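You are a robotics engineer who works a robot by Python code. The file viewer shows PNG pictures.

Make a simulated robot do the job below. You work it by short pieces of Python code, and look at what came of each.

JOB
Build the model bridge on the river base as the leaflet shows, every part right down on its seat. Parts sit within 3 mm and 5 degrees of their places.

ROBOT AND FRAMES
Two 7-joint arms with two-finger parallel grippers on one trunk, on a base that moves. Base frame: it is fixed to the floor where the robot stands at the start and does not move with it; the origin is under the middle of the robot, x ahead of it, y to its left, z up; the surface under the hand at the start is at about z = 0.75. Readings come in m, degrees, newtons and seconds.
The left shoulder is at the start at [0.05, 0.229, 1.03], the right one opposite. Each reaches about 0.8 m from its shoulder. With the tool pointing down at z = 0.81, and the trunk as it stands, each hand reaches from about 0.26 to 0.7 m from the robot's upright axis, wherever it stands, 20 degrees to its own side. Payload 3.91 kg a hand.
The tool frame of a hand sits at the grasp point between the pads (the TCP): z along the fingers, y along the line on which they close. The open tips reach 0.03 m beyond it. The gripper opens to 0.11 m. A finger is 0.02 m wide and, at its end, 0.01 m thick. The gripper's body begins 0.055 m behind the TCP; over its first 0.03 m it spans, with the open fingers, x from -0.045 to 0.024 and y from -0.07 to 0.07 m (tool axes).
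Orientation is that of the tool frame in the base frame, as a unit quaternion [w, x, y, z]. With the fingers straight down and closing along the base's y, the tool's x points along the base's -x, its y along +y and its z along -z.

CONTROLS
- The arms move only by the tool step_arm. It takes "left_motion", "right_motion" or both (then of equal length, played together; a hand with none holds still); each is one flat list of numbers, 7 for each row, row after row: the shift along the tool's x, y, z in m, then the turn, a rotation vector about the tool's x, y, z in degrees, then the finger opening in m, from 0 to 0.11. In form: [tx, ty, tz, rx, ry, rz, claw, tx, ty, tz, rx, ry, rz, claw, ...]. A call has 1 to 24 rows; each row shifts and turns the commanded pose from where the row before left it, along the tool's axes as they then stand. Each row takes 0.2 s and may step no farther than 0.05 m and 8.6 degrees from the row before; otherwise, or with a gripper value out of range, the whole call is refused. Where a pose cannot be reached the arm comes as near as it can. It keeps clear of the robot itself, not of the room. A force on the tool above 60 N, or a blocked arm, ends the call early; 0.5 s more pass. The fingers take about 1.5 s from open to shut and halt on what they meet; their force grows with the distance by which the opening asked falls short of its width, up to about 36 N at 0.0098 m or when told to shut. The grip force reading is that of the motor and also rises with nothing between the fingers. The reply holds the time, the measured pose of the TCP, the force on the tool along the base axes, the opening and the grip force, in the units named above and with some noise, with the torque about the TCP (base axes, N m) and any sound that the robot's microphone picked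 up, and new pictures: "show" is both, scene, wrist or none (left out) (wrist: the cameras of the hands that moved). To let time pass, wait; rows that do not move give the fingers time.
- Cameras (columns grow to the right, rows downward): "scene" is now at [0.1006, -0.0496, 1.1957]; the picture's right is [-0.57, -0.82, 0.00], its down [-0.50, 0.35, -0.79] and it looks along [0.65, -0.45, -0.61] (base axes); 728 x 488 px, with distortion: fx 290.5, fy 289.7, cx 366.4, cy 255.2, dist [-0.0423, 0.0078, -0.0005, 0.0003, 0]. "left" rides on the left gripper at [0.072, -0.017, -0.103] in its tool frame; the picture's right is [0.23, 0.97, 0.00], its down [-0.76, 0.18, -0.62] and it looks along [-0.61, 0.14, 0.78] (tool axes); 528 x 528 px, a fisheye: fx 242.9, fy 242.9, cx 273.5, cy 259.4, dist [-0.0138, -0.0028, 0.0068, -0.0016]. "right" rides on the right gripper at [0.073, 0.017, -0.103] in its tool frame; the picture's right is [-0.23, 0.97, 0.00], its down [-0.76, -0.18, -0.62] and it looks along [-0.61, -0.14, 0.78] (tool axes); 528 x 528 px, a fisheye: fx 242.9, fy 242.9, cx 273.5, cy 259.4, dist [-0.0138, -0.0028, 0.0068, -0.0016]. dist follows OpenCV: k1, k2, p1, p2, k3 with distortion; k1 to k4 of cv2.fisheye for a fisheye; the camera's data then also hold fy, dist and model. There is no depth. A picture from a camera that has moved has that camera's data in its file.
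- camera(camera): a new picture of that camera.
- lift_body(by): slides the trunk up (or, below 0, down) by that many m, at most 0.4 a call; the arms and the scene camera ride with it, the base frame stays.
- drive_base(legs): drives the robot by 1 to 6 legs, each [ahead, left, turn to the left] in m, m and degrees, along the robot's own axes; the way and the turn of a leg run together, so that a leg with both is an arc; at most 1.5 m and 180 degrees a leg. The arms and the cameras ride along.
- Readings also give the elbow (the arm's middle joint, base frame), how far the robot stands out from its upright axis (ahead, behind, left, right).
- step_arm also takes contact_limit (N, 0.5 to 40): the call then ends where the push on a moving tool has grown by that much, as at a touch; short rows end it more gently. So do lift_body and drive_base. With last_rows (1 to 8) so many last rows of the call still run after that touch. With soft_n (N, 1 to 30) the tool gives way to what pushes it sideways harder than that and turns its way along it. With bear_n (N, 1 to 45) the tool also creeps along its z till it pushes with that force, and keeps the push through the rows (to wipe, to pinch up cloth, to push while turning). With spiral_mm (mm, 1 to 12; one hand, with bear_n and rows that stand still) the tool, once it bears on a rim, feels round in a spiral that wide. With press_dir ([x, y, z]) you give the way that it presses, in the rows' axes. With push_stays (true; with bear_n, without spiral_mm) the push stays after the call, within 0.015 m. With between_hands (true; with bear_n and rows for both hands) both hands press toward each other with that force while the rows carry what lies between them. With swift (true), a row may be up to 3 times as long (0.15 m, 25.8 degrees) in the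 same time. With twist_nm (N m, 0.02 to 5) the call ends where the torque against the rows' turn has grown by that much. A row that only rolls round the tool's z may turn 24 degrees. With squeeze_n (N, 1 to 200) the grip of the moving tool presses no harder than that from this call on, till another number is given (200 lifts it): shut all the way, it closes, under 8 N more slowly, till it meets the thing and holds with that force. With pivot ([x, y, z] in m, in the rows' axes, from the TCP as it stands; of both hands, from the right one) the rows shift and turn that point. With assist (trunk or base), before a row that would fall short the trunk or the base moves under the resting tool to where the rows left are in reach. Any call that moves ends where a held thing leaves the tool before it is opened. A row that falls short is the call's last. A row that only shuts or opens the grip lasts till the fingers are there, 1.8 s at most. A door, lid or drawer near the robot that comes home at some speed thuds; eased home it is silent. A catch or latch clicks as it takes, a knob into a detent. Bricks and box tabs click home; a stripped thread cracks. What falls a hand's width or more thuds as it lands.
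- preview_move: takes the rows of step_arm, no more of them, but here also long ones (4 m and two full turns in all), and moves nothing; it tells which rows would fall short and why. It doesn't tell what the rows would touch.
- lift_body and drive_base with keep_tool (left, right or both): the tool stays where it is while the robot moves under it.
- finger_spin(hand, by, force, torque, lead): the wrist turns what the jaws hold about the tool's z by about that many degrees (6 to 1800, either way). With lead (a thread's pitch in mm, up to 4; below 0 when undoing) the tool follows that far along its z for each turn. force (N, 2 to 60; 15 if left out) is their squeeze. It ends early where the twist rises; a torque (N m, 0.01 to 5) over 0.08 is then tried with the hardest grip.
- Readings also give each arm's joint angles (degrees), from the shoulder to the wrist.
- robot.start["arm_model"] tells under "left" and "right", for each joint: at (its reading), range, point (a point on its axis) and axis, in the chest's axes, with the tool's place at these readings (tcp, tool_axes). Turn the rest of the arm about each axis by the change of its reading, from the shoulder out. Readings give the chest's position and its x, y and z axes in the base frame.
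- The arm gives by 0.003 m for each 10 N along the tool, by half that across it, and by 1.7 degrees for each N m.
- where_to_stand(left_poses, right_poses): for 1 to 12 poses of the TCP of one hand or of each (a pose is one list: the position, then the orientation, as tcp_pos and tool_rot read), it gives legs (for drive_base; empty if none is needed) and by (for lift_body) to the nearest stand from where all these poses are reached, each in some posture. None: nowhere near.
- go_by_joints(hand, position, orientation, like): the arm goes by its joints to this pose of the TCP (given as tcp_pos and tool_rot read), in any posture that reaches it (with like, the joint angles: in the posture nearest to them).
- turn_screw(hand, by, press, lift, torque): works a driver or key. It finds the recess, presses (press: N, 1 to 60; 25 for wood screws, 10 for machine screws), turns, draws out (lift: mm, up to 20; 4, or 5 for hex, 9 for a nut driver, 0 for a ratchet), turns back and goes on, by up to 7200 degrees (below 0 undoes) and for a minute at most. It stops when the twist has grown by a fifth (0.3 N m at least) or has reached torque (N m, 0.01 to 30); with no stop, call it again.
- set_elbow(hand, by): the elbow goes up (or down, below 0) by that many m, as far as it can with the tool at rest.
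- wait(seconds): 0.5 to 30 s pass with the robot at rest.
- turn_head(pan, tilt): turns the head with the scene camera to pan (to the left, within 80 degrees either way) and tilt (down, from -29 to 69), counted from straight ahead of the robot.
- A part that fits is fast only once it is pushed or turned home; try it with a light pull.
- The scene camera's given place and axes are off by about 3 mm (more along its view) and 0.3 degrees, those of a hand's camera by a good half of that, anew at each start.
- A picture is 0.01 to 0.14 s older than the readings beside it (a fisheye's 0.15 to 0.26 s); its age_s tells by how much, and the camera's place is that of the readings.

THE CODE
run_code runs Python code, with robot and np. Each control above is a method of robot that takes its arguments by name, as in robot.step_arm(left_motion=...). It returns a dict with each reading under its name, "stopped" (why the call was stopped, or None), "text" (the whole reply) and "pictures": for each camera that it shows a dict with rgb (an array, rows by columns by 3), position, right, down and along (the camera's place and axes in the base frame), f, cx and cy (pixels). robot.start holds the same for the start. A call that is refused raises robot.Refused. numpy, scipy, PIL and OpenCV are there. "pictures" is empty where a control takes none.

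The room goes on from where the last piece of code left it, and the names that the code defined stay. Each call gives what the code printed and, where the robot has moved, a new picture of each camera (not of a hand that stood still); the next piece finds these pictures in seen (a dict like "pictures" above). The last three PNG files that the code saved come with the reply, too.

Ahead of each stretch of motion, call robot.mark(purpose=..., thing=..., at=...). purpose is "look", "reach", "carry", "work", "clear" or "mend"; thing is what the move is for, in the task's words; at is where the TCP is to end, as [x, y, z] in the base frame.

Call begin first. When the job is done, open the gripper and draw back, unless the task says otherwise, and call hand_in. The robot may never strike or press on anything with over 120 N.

Request:
begin()

```text
The code runs in /workdir/runs/start0.
time: 0.0
left_tcp_pos: [0.5237, 0.1715, 0.957]
left_tool_rot: [0.0, 0.0, 1.0, 0.0]
left_force: [0.1, -0.2, 0.6]
left_moment: [-0.03, -0.06, -0.01]
left_width: 0.1097
left_gripper_force: 0.0
left_joint angles: [96.4, 32.3, -78.2, 80.8, -87.0, 105.8, -130.4]
left_elbow: [0.3179, 0.3768, 1.0651]
right_tcp_pos: [0.4587, -0.1811, 0.9545]
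right_tool_rot: [0.0, 0.0, 1.0, 0.0]
right_force: [0.1, -0.7, 0.0]
right_moment: [-0.03, 0.01, 0.01]
right_width: 0.11
right_gripper_force: 0.0
right_joint angles: [84.9, 37.9, -62.0, 98.8, -90.3, 115.1, -120.2]
right_elbow: [0.3061, -0.4045, 1.0182]
trunk travel left (down, up): [-0.25, 0.253]
robot x, y, heading: [-0.0005, 0.0007, 0.2]
stands out: [0.571, 0.295, 0.447, 0.478]
chest position: [0.0001, -0.0002, 1.0305]
chest axes: [[1.0, 0.0, 0.0], [0.0, 1.0, 0.0], [0.0, 0.0, 1.0]]
head pan, tilt: [-34.8, 37.7]
at 0 s; pictures: scene, right, left
```

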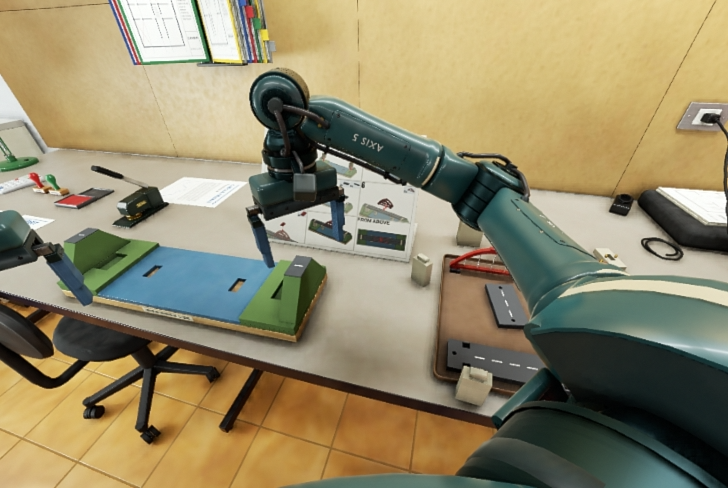

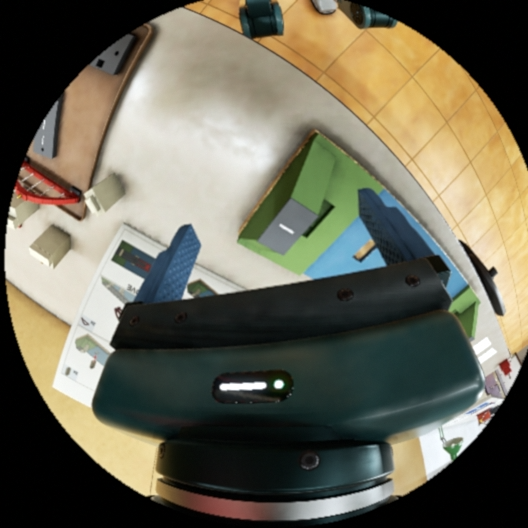

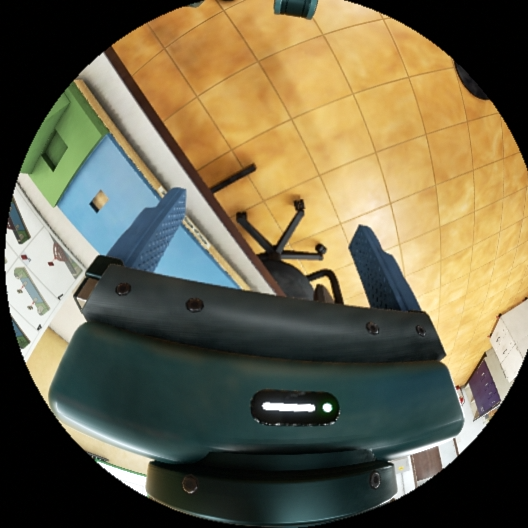

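```python
import cv2, json
from PIL import Image
print(robot.start.keys())
P=robot.start['pictures']
for k,v in P.items():
    print(k,{a:(b if a!='rgb' else b.shape) for a,b in v.items()})
print(robot.start['arm_model'])
def crop(p,x0,y0,x1,y1,s,name):
    im=Image.fromarray(p['rgb'][y0:y1,x0:x1]).resize((int((x1-x0)*s),int((y1-y0)*s)),Image.LANCZOS); im.save(name)
crop(P['scene'],240,130,480,300,5,'a.png')
crop(P['scene'],400,200,680,420,4,'b.png')
crop(P['scene'],40,200,340,360,4,'c.png')
```

```text
dict_keys(['stopped', 'text', 'time', 'left_tcp_pos', 'left_tool_rot', 'left_force', 'left_moment', 'left_width', 'left_gripper_force', 'left_joint angles', 'left_elbow', 'right_tcp_pos', 'right_tool_rot', 'right_force', 'right_moment', 'right_width', 'right_gripper_force', 'right_joint angles', 'right_elbow', 'trunk travel left (down, up)', 'robot x, y, heading', 'stands out', 'chest position', 'chest axes', 'head pan, tilt', 'pictures', 'arm_model'])
scene {'position': array([ 0.1006, -0.0496,  1.1957]), 'right': array([-0.5707, -0.8211,  0.    ]), 'down': array([-0.5026,  0.3493, -0.7908]), 'along': array([ 0.6493, -0.4513, -0.6121]), 'f': 290.5, 'cx': 366.4, 'cy': 255.2, 'fy': 289.7, 'dist': array([-0.0423,  0.0078, -0.0005,  0.0003,  0.    ]), 'model': 'radial', 'age_s': 0.055, 'rgb': (488, 728, 3)}
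right {'position': array([ 0.3858, -0.1626,  1.0563]), 'right': array([0.2282, 0.9736, 0.001 ]), 'down': array([ 0.7613, -0.179 ,  0.6232]), 'along': array([ 0.607 , -0.1415, -0.782 ]), 'f': 242.9, 'cx': 273.5, 'cy': 259.4, 'fy': 242.9, 'dist': array([-0.0138, -0.0028,  0.0068, -0.0016]), 'model': 'fisheye', 'age_s': 0.225, 'rgb': (528, 528, 3)}
left {'position': array([0.4511, 0.1556, 1.0611]), 'right': array([-2.274e-01,  9.738e-01, -1.000e-04]), 'down': array([0.7608, 0.1777, 0.6241]), 'along': array([ 0.6078,  0.1419, -0.7813]), 'f': 242.9, 'cx': 273.5, 'cy': 259.4, 'fy': 242.9, 'dist': array([-0.0138, -0.0028,  0.0068, -0.0016]), 'model': 'fisheye', 'age_s': 0.21, 'rgb': (528, 528, 3)}
{'left': {'at': [96.35, 32.28, -78.24, 80.85, -86.96, 105.79, -130.42], 'range': [[-66.0, 170.0], [-23.0, 147.0], [-147.0, 147.0], [2.0, 144.0], [-164.0, 164.0], [-115.0, 115.0], [-172.0, 172.0]], 'point': [[0.05, 0.1646, 0.0], [0.05, 0.229, 0.0], [0.1281, 0.2787, 0.0087], [0.3204, 0.378, 0.0342], [0.3954, 0.3209, 0.0613], [0.5228, 0.1715, 0.1168], [0.5228, 0.1715, 0.0618]], 'axis': [[0.0, -1.0, 0.0], [-0.1107, 0.0, 0.9939], [-0.8403, -0.534, -0.0936], [0.2165, -0.1723, -0.961], [-0.6244, 0.7322, -0.2719], [0.7609, 0.6489, 0.0], [0.0002, -0.0002, 1.0]], 'slides': [False, False, False, False, False, False, False], 'tcp': [0.5227, 0.1715, -0.0732], 'tool_axes': [[-1.0, -0.0007, 0.0002], [-0.0007, 1.0, 0.0002], [-0.0002, 0.0002, -1.0]]}, 'right': {'at': [84.9, 37.92, -62.03, 98.81, -90.33, 115.14, -120.18], 'range': [[-66.0, 170.0], [-23.0, 147.0], [-147.0, 147.0], [2.0, 144.0], [-164.0, 164.0], [-115.0, 115.0], [-172.0, 172.0]], 'point': [[0.05, -0.1646, 0.0], [0.05, -0.229, 0.0], [0.1231, -0.2862, -0.0065], [0.3052, -0.4056, -0.0134], [0.3662, -0.3405, 0.0273], [0.4591, -0.1808, 0.114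], [0.4591, -0.1808, 0.059]], 'axis': [[0.0, -1.0, 0.0], [-0.0889, 0.0, -0.996], [0.7858, -0.6145, -0.0701], [-0.2086, -0.3701, 0.9053], [0.4551, 0.7826, 0.4248], [-0.8644, 0.5027, -0.0001], [0.0001, -0.0001, -1.0]], 'slides': [False, False, False, False, False, False, False], 'tcp': [0.4591, -0.1808, -0.076], 'tool_axes': [[-1.0, 0.0, -0.0001], [0.0, 1.0, -0.0001], [0.0001, -0.0001, -1.0]]}}
at 0 s; pictures: a.png, b.png, c.png
```

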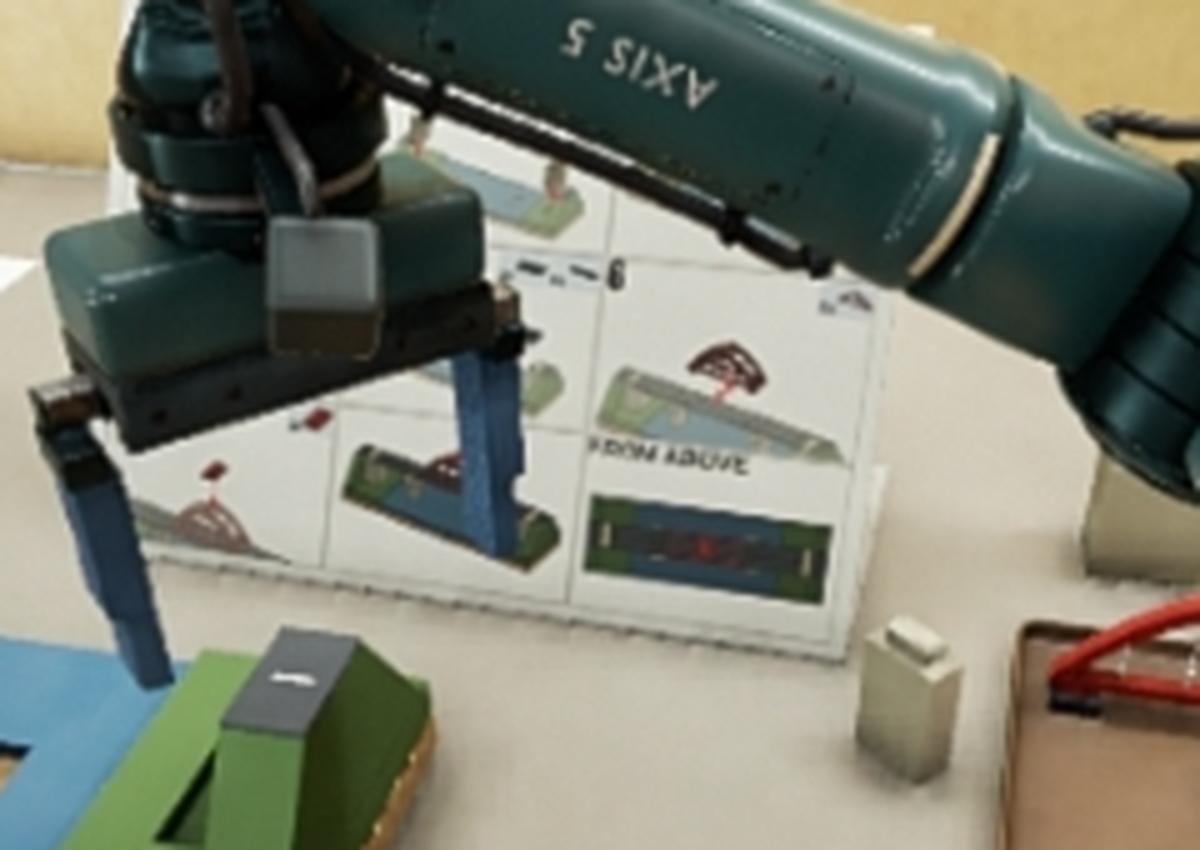

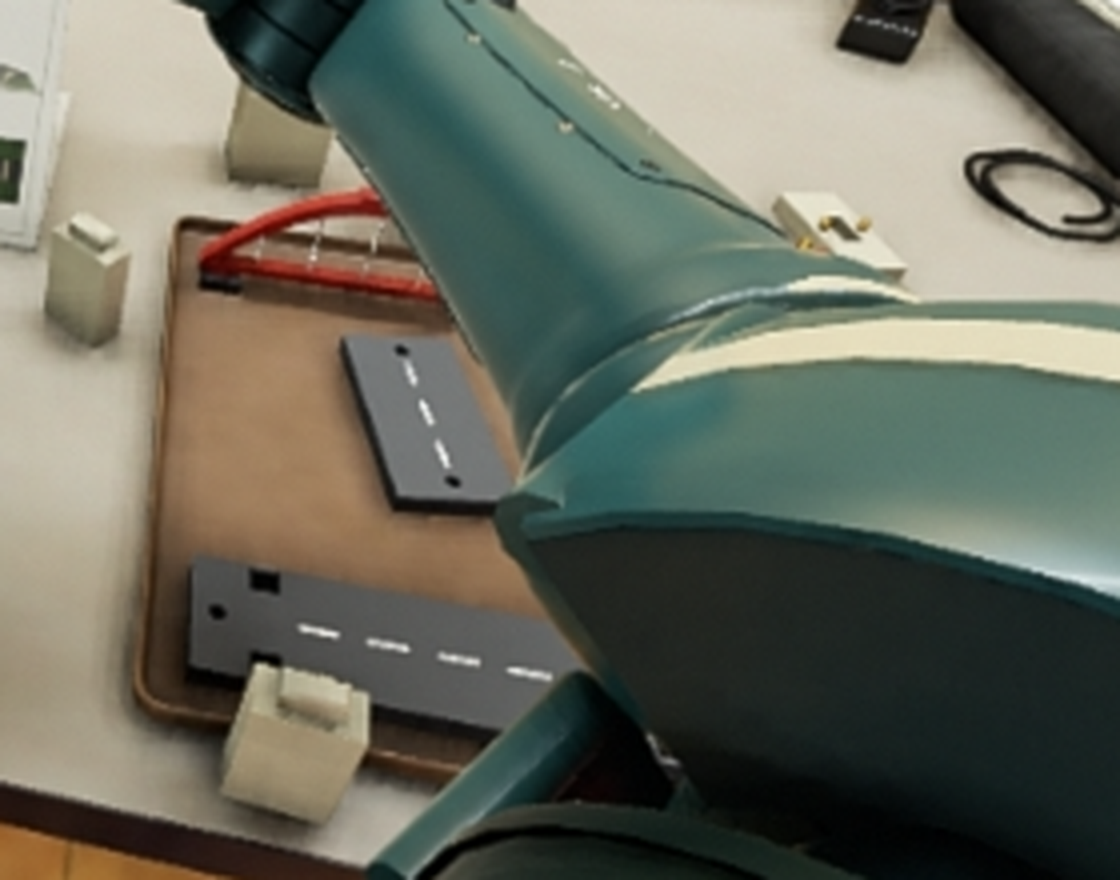

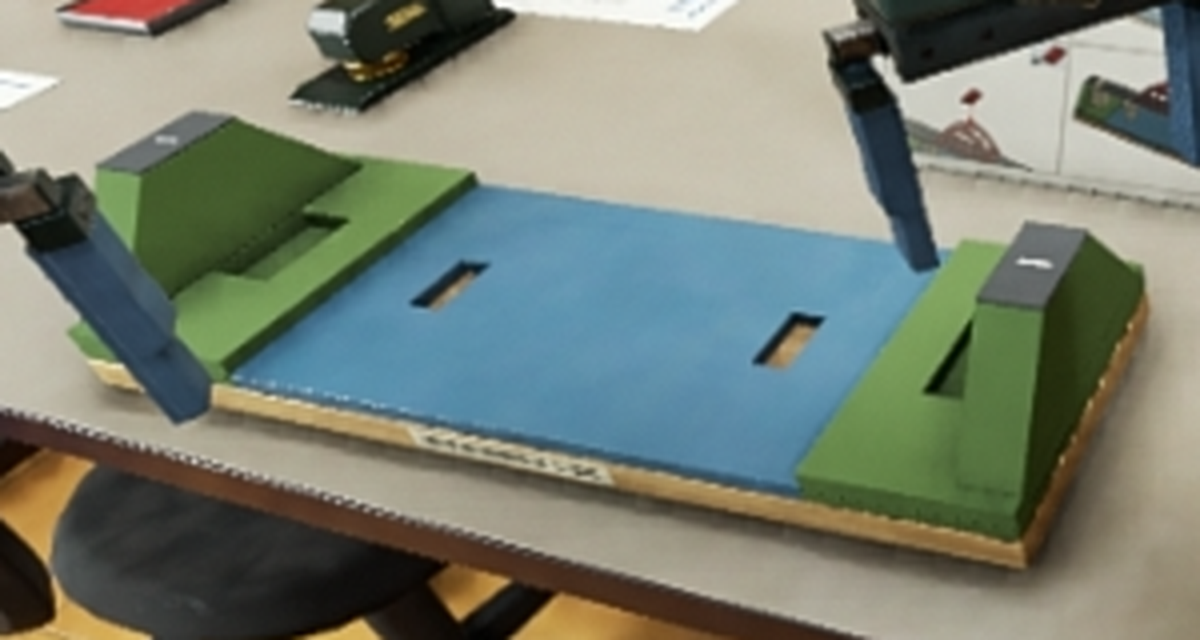

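```python
from scipy.spatial.transform import Rotation as Rot
np.set_printoptions(precision=4,suppress=True,linewidth=160)
def Kof(p): return np.array([[p['f'],0,p['cx']],[0,p['fy'],p['cy']],[0,0,1.]])
def Rof(p):
    M=np.array([p['right'],p['down'],p['along']],float).T
    u,s,vt=np.linalg.svd(M); return u@vt
def rays(p,uv):
    uv=np.array(uv,float).reshape(-1,1,2)
    if p['model']=='fisheye':
        x=(uv[:,0,0]-p['cx'])/p['f']; y=(uv[:,0,1]-p['cy'])/p['fy']
        td=np.hypot(x,y); th=td.copy(); k=p['dist']
        for _ in range(20):
            f=th*(1+k[0]*th**2+k[1]*th**4+k[2]*th**6+k[3]*th**8)-td
            df=1+3*k[0]*th**2+5*k[1]*th**4+7*k[2]*th**6+9*k[3]*th**8
            th-=f/df
        s=np.sin(th)/np.maximum(td,1e-9)
        d=np.c_[x*s,y*s,np.cos(th)]
    else:
        n=cv2.undistortPointsIter(uv,Kof(p),np.array(p['dist'],float),None,None,(3,100,1e-10))[:,0]
        d=np.c_[n,np.ones(len(n))]; d/=np.linalg.norm(d,axis=1)[:,None]
    return d@Rof(p).T
def onz(p,uv,z):
    d=rays(p,uv); o=np.array(p['position']); t=(z-o[2])/d[:,2]
    return o+d*t[:,None]
def proj(p,X):
    X=np.array(X,float).reshape(-1,3); c=(X-np.array(p['position']))@Rof(p)
    k=p['dist']
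    if p['model']=='fisheye':
        r=np.hypot(c[:,0],c[:,1]); th=np.arctan2(r,c[:,2])
        td=th*(1+k[0]*th**2+k[1]*th**4+k[2]*th**6+k[3]*th**8)
        s=td/np.maximum(r,1e-12)
        return np.c_[p['cx']+p['f']*c[:,0]*s,p['cy']+p['fy']*c[:,1]*s]
    x=c[:,0]/c[:,2]; y=c[:,1]/c[:,2]; r2=x*x+y*y
    g=1+k[0]*r2+k[1]*r2**2+k[4]*r2**3
    xd=x*g+2*k[2]*x*y+k[3]*(r2+2*x*x); yd=y*g+k[2]*(r2+2*y*y)+2*k[3]*x*y
    return np.c_[p['cx']+p['f']*xd,p['cy']+p['fy']*yd]
def tri(obs):
    A=np.zeros((3,3));b=np.zeros(3);L=[]
    for p,uv in obs:
        d=rays(p,[uv])[0];o=np.array(p['position']);M=np.eye(3)-np.outer(d,d);A+=M;b+=M@o;L.append((M,o))
    X=np.linalg.solve(A,b)
    return X,[float(np.linalg.norm(M@(X-o))) for M,o in L]
S0=P['scene'];R0=P['right'];L0=P['left']
print('edge',onz(S0,[(0,291),(120,322),(300,371),(490,416)],0.75))
print('back edge',onz(S0,[(50,149),(250,163),(540,190)],0.75))
print('base corners',onz(S0,[(66,296),(296,341),(327,279)],0.75))
print('slots',onz(S0,[(152,271),(237,285)],0.765))
print('leaflet',onz(S0,[(270,242),(409,262)],0.75))
print('tray',onz(S0,[(444,254),(434,376)],0.76))
print('pier',onz(S0,[(421,283),(473,400),(470,244),(610,265)],0.75))
```

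```text
edge [[ 0.9365  0.3781  0.75  ]
 [ 0.6735  0.1455  0.75  ]
 [ 0.3773 -0.1074  0.75  ]
 [ 0.1498 -0.3059  0.75  ]]
back edge [[ 2.2539  0.4578  0.75  ]
 [ 1.3987 -0.3374  0.75  ]
 [ 0.5321 -1.1133  0.75  ]]
base corners [[ 0.8287  0.247   0.75  ]
 [ 0.4363 -0.1268  0.75  ]
 [ 0.5518 -0.2543  0.75  ]]
slots [[ 0.7909  0.0739  0.765 ]
 [ 0.6302 -0.0781  0.765 ]]
leaflet [[ 0.7682 -0.1993  0.75  ]
 [ 0.4919 -0.4479  0.75  ]]
tray [[ 0.4574 -0.531   0.76  ]
 [ 0.2405 -0.2787  0.76  ]]
pier [[ 0.4203 -0.4203  0.75  ]
 [ 0.1803 -0.3045  0.75  ]
 [ 0.4565 -0.6316  0.75  ]
 [ 0.1982 -0.848   0.75  ]]
at 0 s; pictures: none, as the robot has not moved
```

```python
def view(p,target,fov,size=(1000,800),up=(0,0,1),name=None):
    o=np.array(p['position']);a=np.array(target,float)-o;a/=np.linalg.norm(a)
    r=np.cross(a,up);r/=np.linalg.norm(r);d=np.cross(a,r)
    W,H=size;f=W/2/np.tan(np.radians(fov/2))
    xs,ys=np.meshgrid((np.arange(W)-W/2)/f,(np.arange(H)-H/2)/f)
    X=o+a+xs[...,None]*r+ys[...,None]*d
    uv=proj(p,X.reshape(-1,3)).reshape(H,W,2).astype(np.float32)
    im=cv2.remap(p['rgb'],uv[...,0],uv[...,1],cv2.INTER_CUBIC)
    if name: Image.fromarray(im).save(name)
    return im
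view(R0,(0.63,-0.35,0.85),70,name='a.png')
view(R0,(0.35,-0.55,0.76),60,name='b.png')
view(L0,(0.7,-0.25,0.85),50,name='c.png');
```

```text
at 0 s; pictures: a.png, b.png, c.png
```

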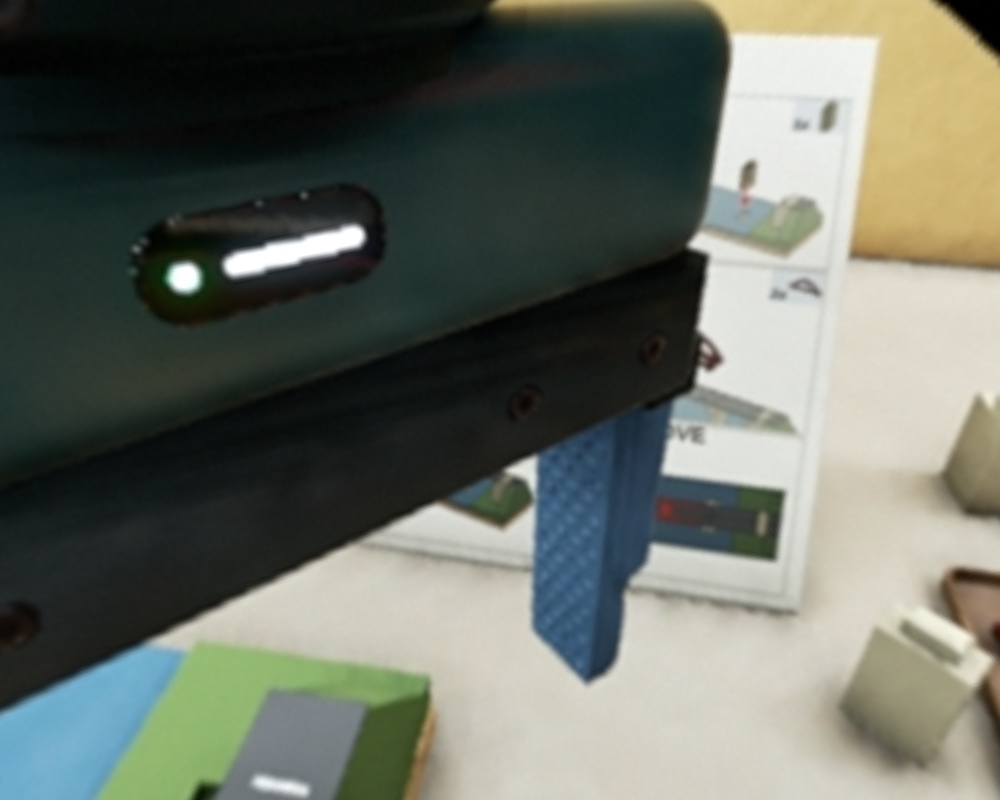

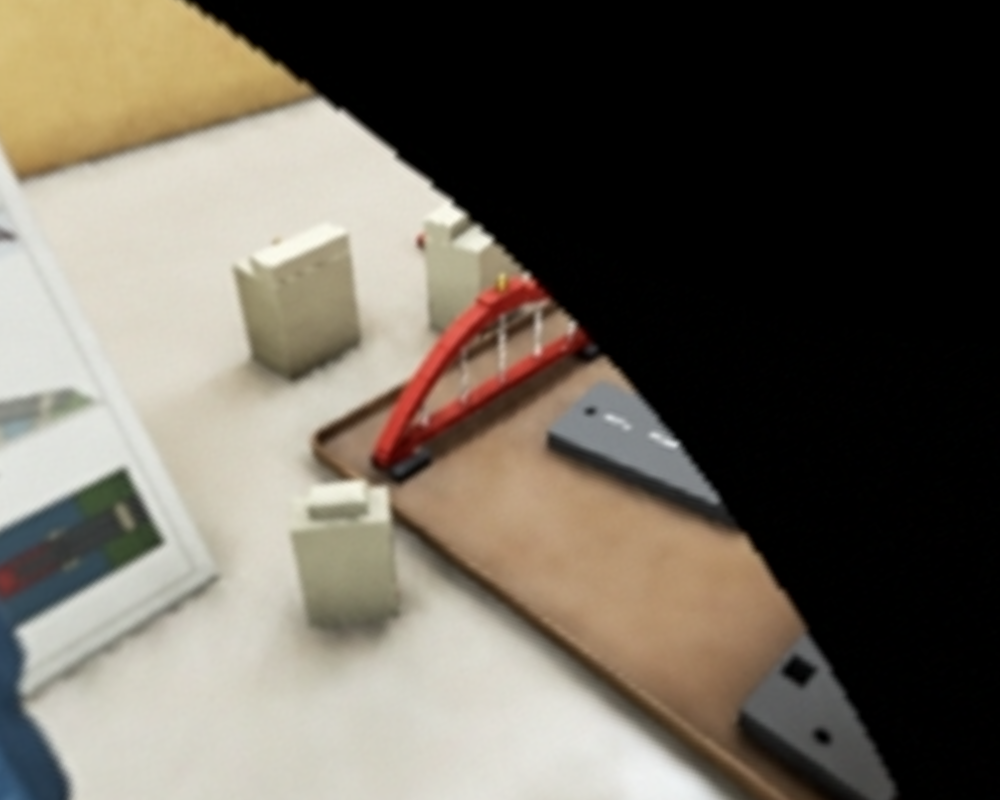

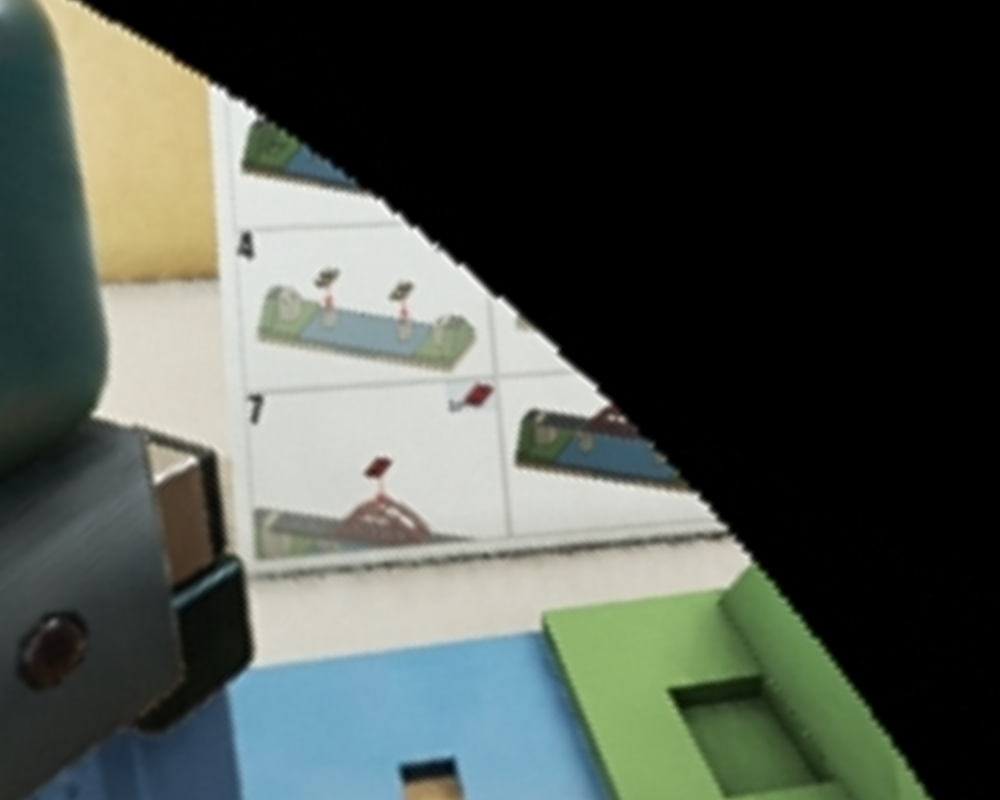

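```python
ang=np.radians(41.0)
U=np.array([np.cos(ang),np.sin(ang),0]);V=np.array([np.sin(ang),-np.cos(ang),0])
def uv_(X):
    X=np.atleast_2d(X); return np.c_[X@U,X@V,X[:,2]]
print('edge',uv_(onz(S0,[(0,291),(120,322),(300,371),(490,416)],0.75)))
print('chair wheels',uv_(onz(S0,[(92,416),(150,440),(214,378)],0.0)))
print('chair seat',uv_(onz(S0,[(55,340),(100,360),(145,345)],0.47)))
print('chair back',uv_(onz(S0,[(50,350),(20,320)],0.7)))
print('table foot',uv_(onz(S0,[(225,430),(258,372)],0.0)))
print('right cam wheels',uv_(onz(R0,[(262,30),(375,20)],0.03)), onz(R0,[(262,30),(375,20)],0.03))
print('left cam wheels',onz(L0,[(295,12)],0.03), uv_(onz(L0,[(300,203),(322,252),(241,216)],0.03)),uv_(onz(L0,[(252,168),(212,190)],0.02)))
view(R0,(0.1,0,0.3),80,up=(1,0,0),name='a.png')
view(L0,(0.7,0.4,0.0),100,up=(1,0,0),name='b.png');
```

```text
edge [[ 0.9549  0.329   0.75  ]
 [ 0.6037  0.3321  0.75  ]
 [ 0.2143  0.3286  0.75  ]
 [-0.0877  0.3292  0.75  ]]
chair wheels [[1.2311 0.304  0.    ]
 [0.932  0.2967 0.    ]
 [0.8551 0.5783 0.    ]]
chair seat [[1.0921 0.3661 0.47  ]
 [0.8897 0.3507 0.47  ]
 [0.8038 0.4268 0.47  ]]
chair back [[0.7439 0.2621 0.7   ]
 [0.8965 0.3012 0.7   ]]
table foot [[0.6784 0.4041 0.    ]
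 [0.6816 0.6549 0.    ]]
right cam wheels [[-0.0245  0.1592  0.03  ]
 [ 0.2772 -0.1906  0.03  ]] [[ 0.086  -0.1362  0.03  ]
 [ 0.0842  0.3257  0.03  ]]
left cam wheels [[0.0558 0.1476 0.03  ]] [[0.9303 0.2963 0.03  ]
 [1.2476 0.309  0.03  ]
 [0.8603 0.5769 0.03  ]] [[0.679  0.4105 0.02  ]
 [0.6779 0.6272 0.02  ]]
at 0 s; pictures: a.png, b.png
```

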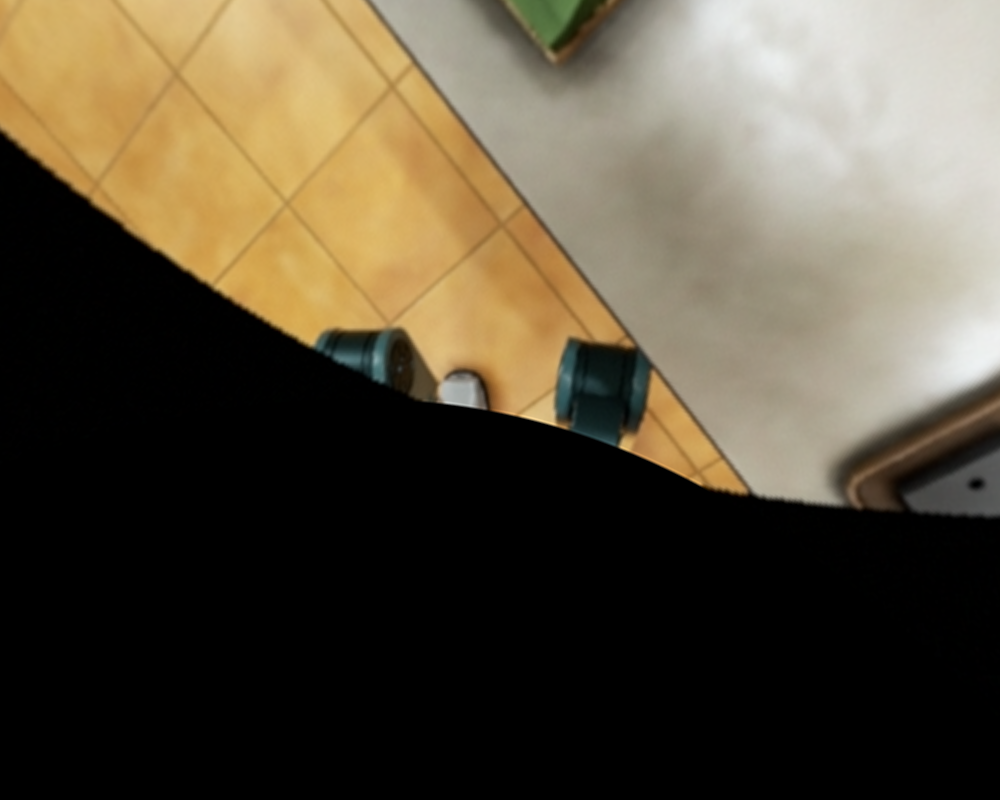

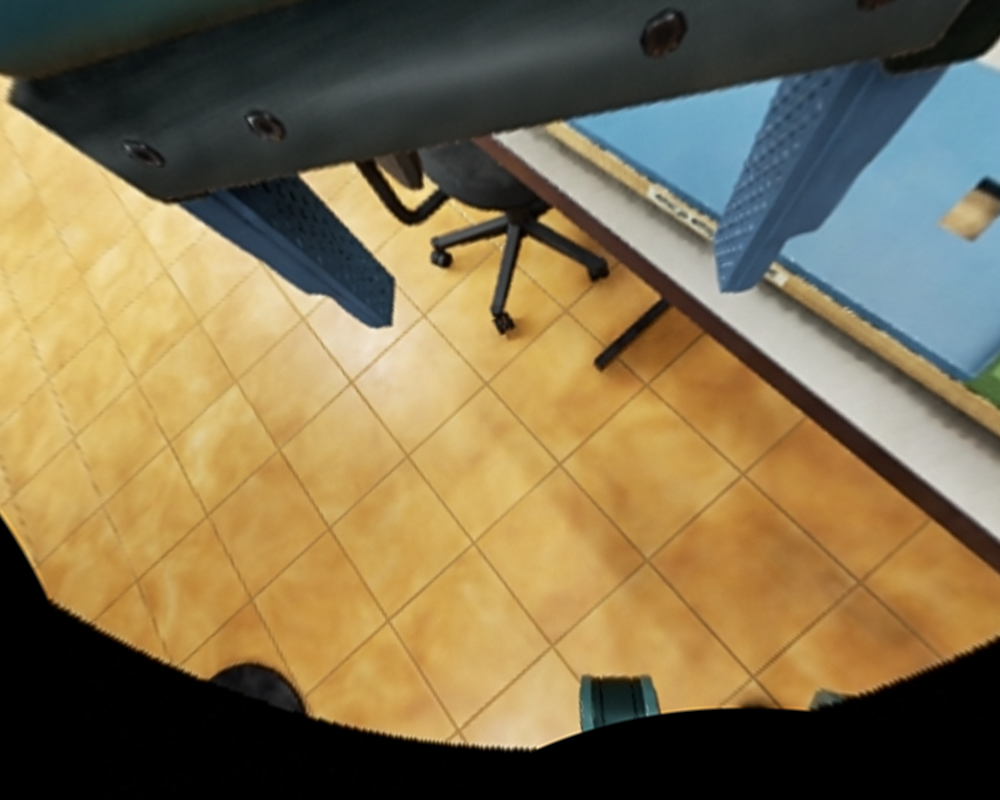

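```python
robot.mark(purpose="look",thing="leaflet",at=[0.313,-0.381,0.955])
r=robot.turn_head(pan=-5,tilt=45)
S1=r['pictures']['scene']
r=robot.drive_base(legs=[[0,0,-30]])
print(r['text'])
def grab(cam,n=6):
    ps=[robot.camera(camera=cam)['pictures'][cam] for _ in range(n)]
    p=dict(ps[-1]); p['rgb']=np.clip(np.mean([q['rgb'].astype(float) for q in ps],0)+.5,0,255).astype(np.uint8)
    for k in ('position','right','down','along'): p[k]=np.mean([q[k] for q in ps],0)
    p['spread']=np.std([q['position'] for q in ps],0)
    return p
S2=grab('scene');R2=grab('right');L2=grab('left')
print(S2['spread'],R2['spread'])
view(S2,(0.65,-0.35,0.87),42,size=(1300,1000),name='a.png')
view(L2,(0.65,-0.35,0.87),90,size=(1300,1000),name='b.png');
```

```text
time: 3.3
left_tcp_pos: [0.5387, -0.1111, 0.9572]
left_tool_rot: [0.0, 0.256, 0.967, 0.0]
left_force: [0.4, -0.5, -0.1]
left_moment: [0.0, 0.0, -0.01]
left_width: 0.1097
left_gripper_force: 0.0
left_joint angles: [96.4, 32.3, -78.3, 80.8, -87.0, 105.8, -130.4]
left_elbow: [0.4663, 0.1692, 1.0647]
right_tcp_pos: [0.3086, -0.3852, 0.954]
right_tool_rot: [0.0, 0.257, 0.966, 0.0]
right_force: [-0.2, 0.3, -0.4]
right_moment: [0.01, 0.01, 0.02]
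right_width: 0.11
right_gripper_force: 0.1
right_joint angles: [84.9, 37.9, -62.0, 98.8, -90.3, 115.1, -120.2]
right_elbow: [0.0628, -0.5026, 1.0144]
trunk travel left (down, up): [-0.25, 0.253]
robot x, y, heading: [-0.0012, 0.0026, -29.8]
stands out: [0.571, 0.295, 0.447, 0.478]
chest position: [0.0002, -0.0001, 1.0305]
chest axes: [[0.8679, -0.4967, 0.0], [0.4967, 0.8679, -0.0002], [0.0001, 0.0001, 1.0]]
head pan, tilt: [-4.9, 45.0]
[0. 0. 0.] [0. 0. 0.]
at 3 s; pictures: scene, right, left, a.png, b.png
```

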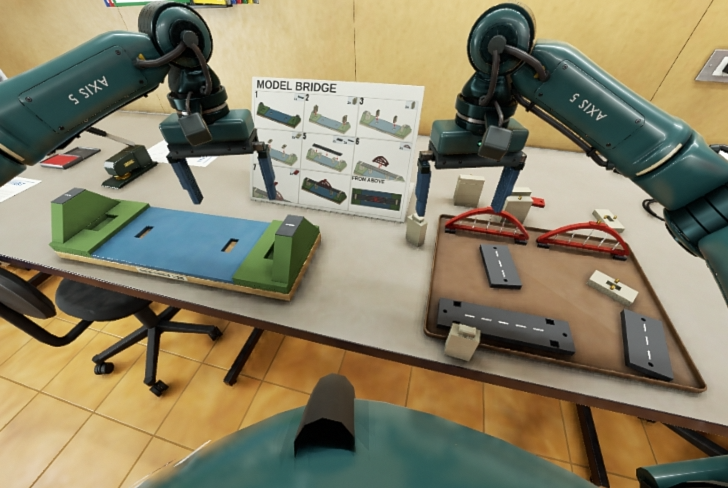

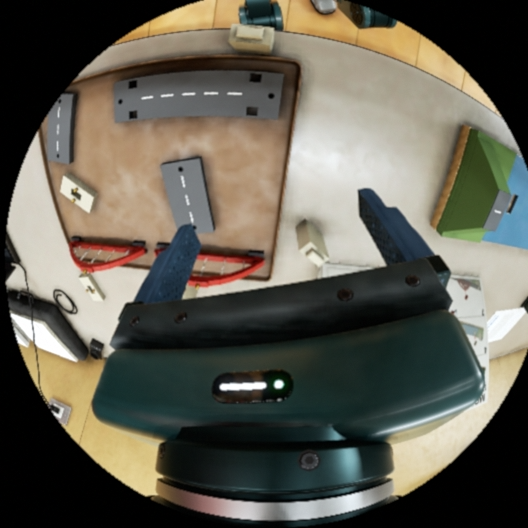

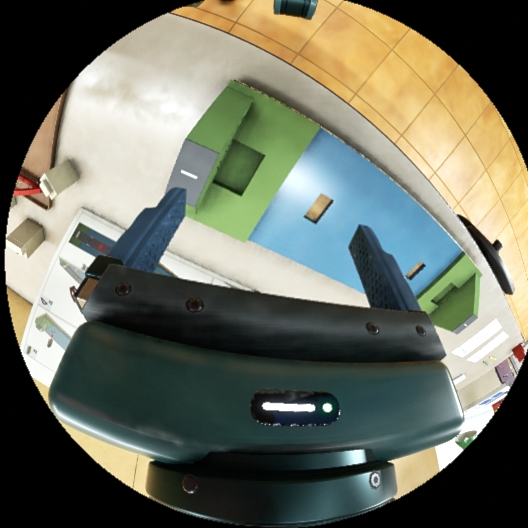

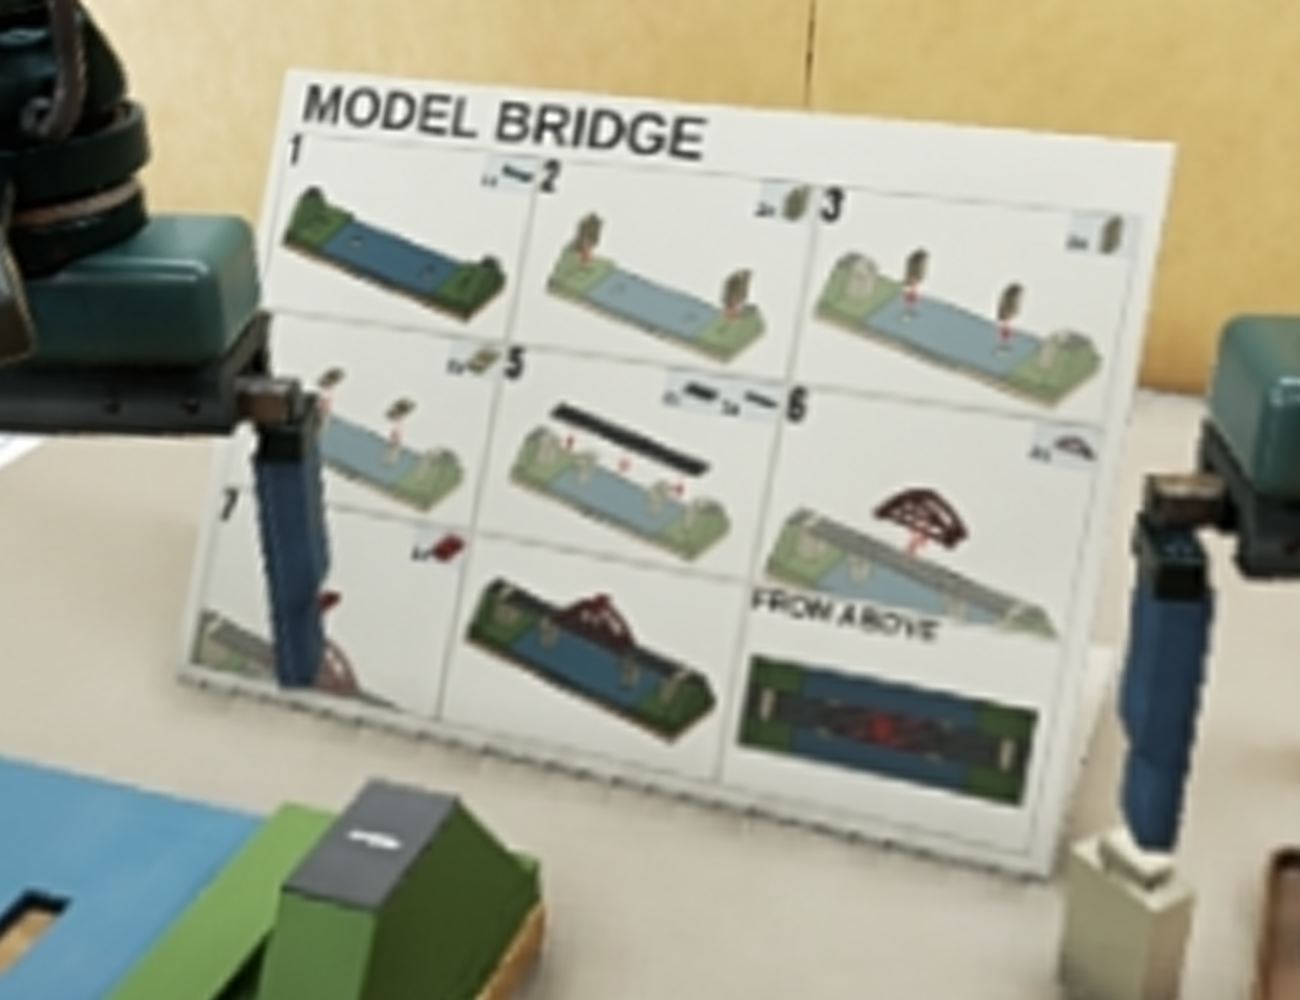

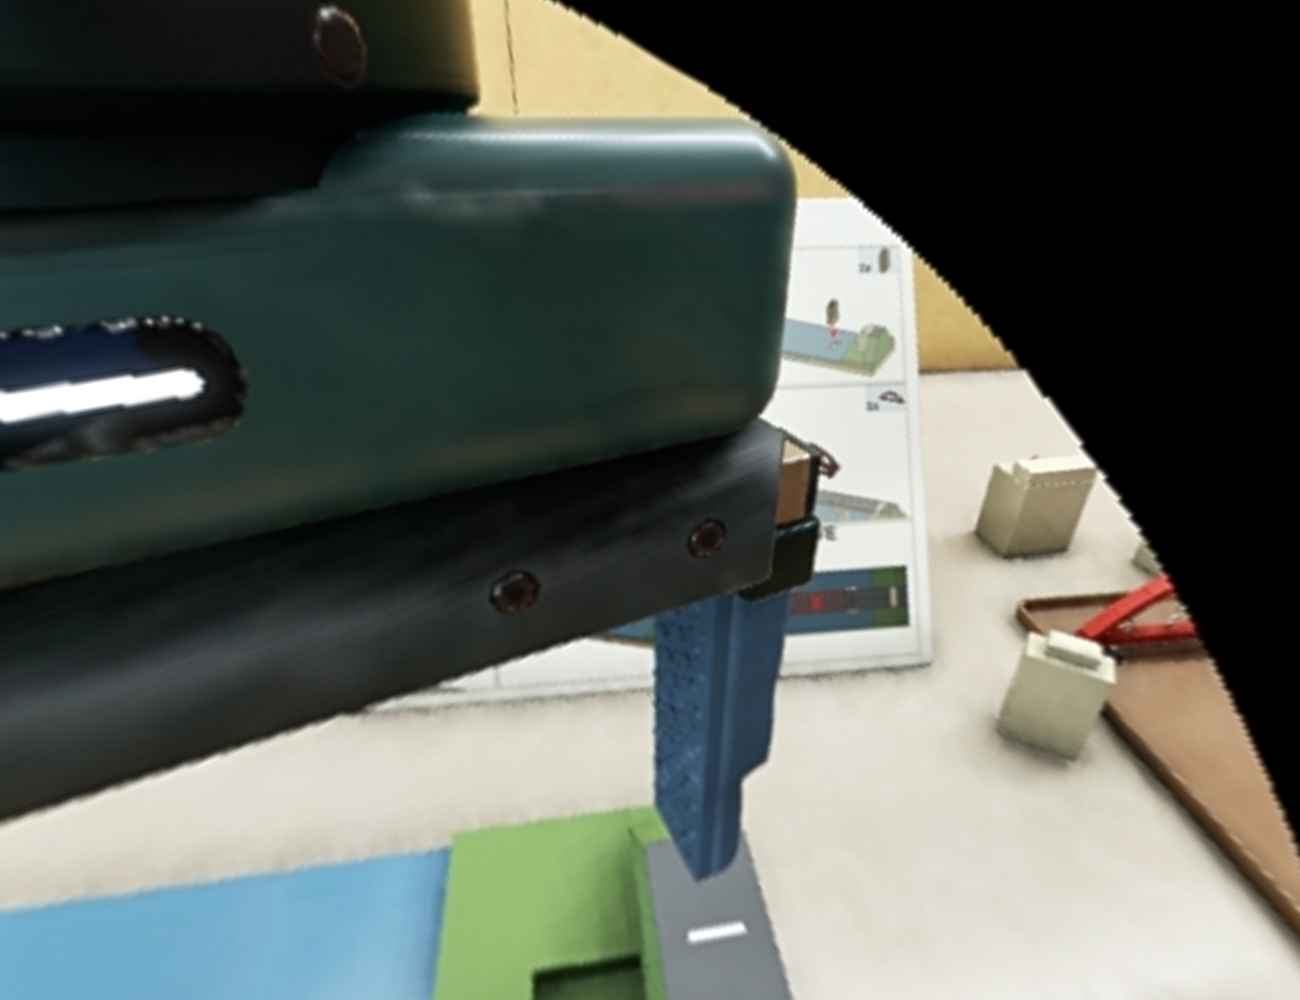

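```python
crop(S2,395,160,700,400,4.5,'a.png')
view(R2,(0.2,-0.45,0.76),100,size=(1400,1200),up=tuple(V),name='b.png')
view(L2,(0.6,-0.08,0.76),90,size=(1400,1000),up=tuple(V),name='c.png');
```

```text
at 3 s; pictures: a.png, b.png, c.png
```

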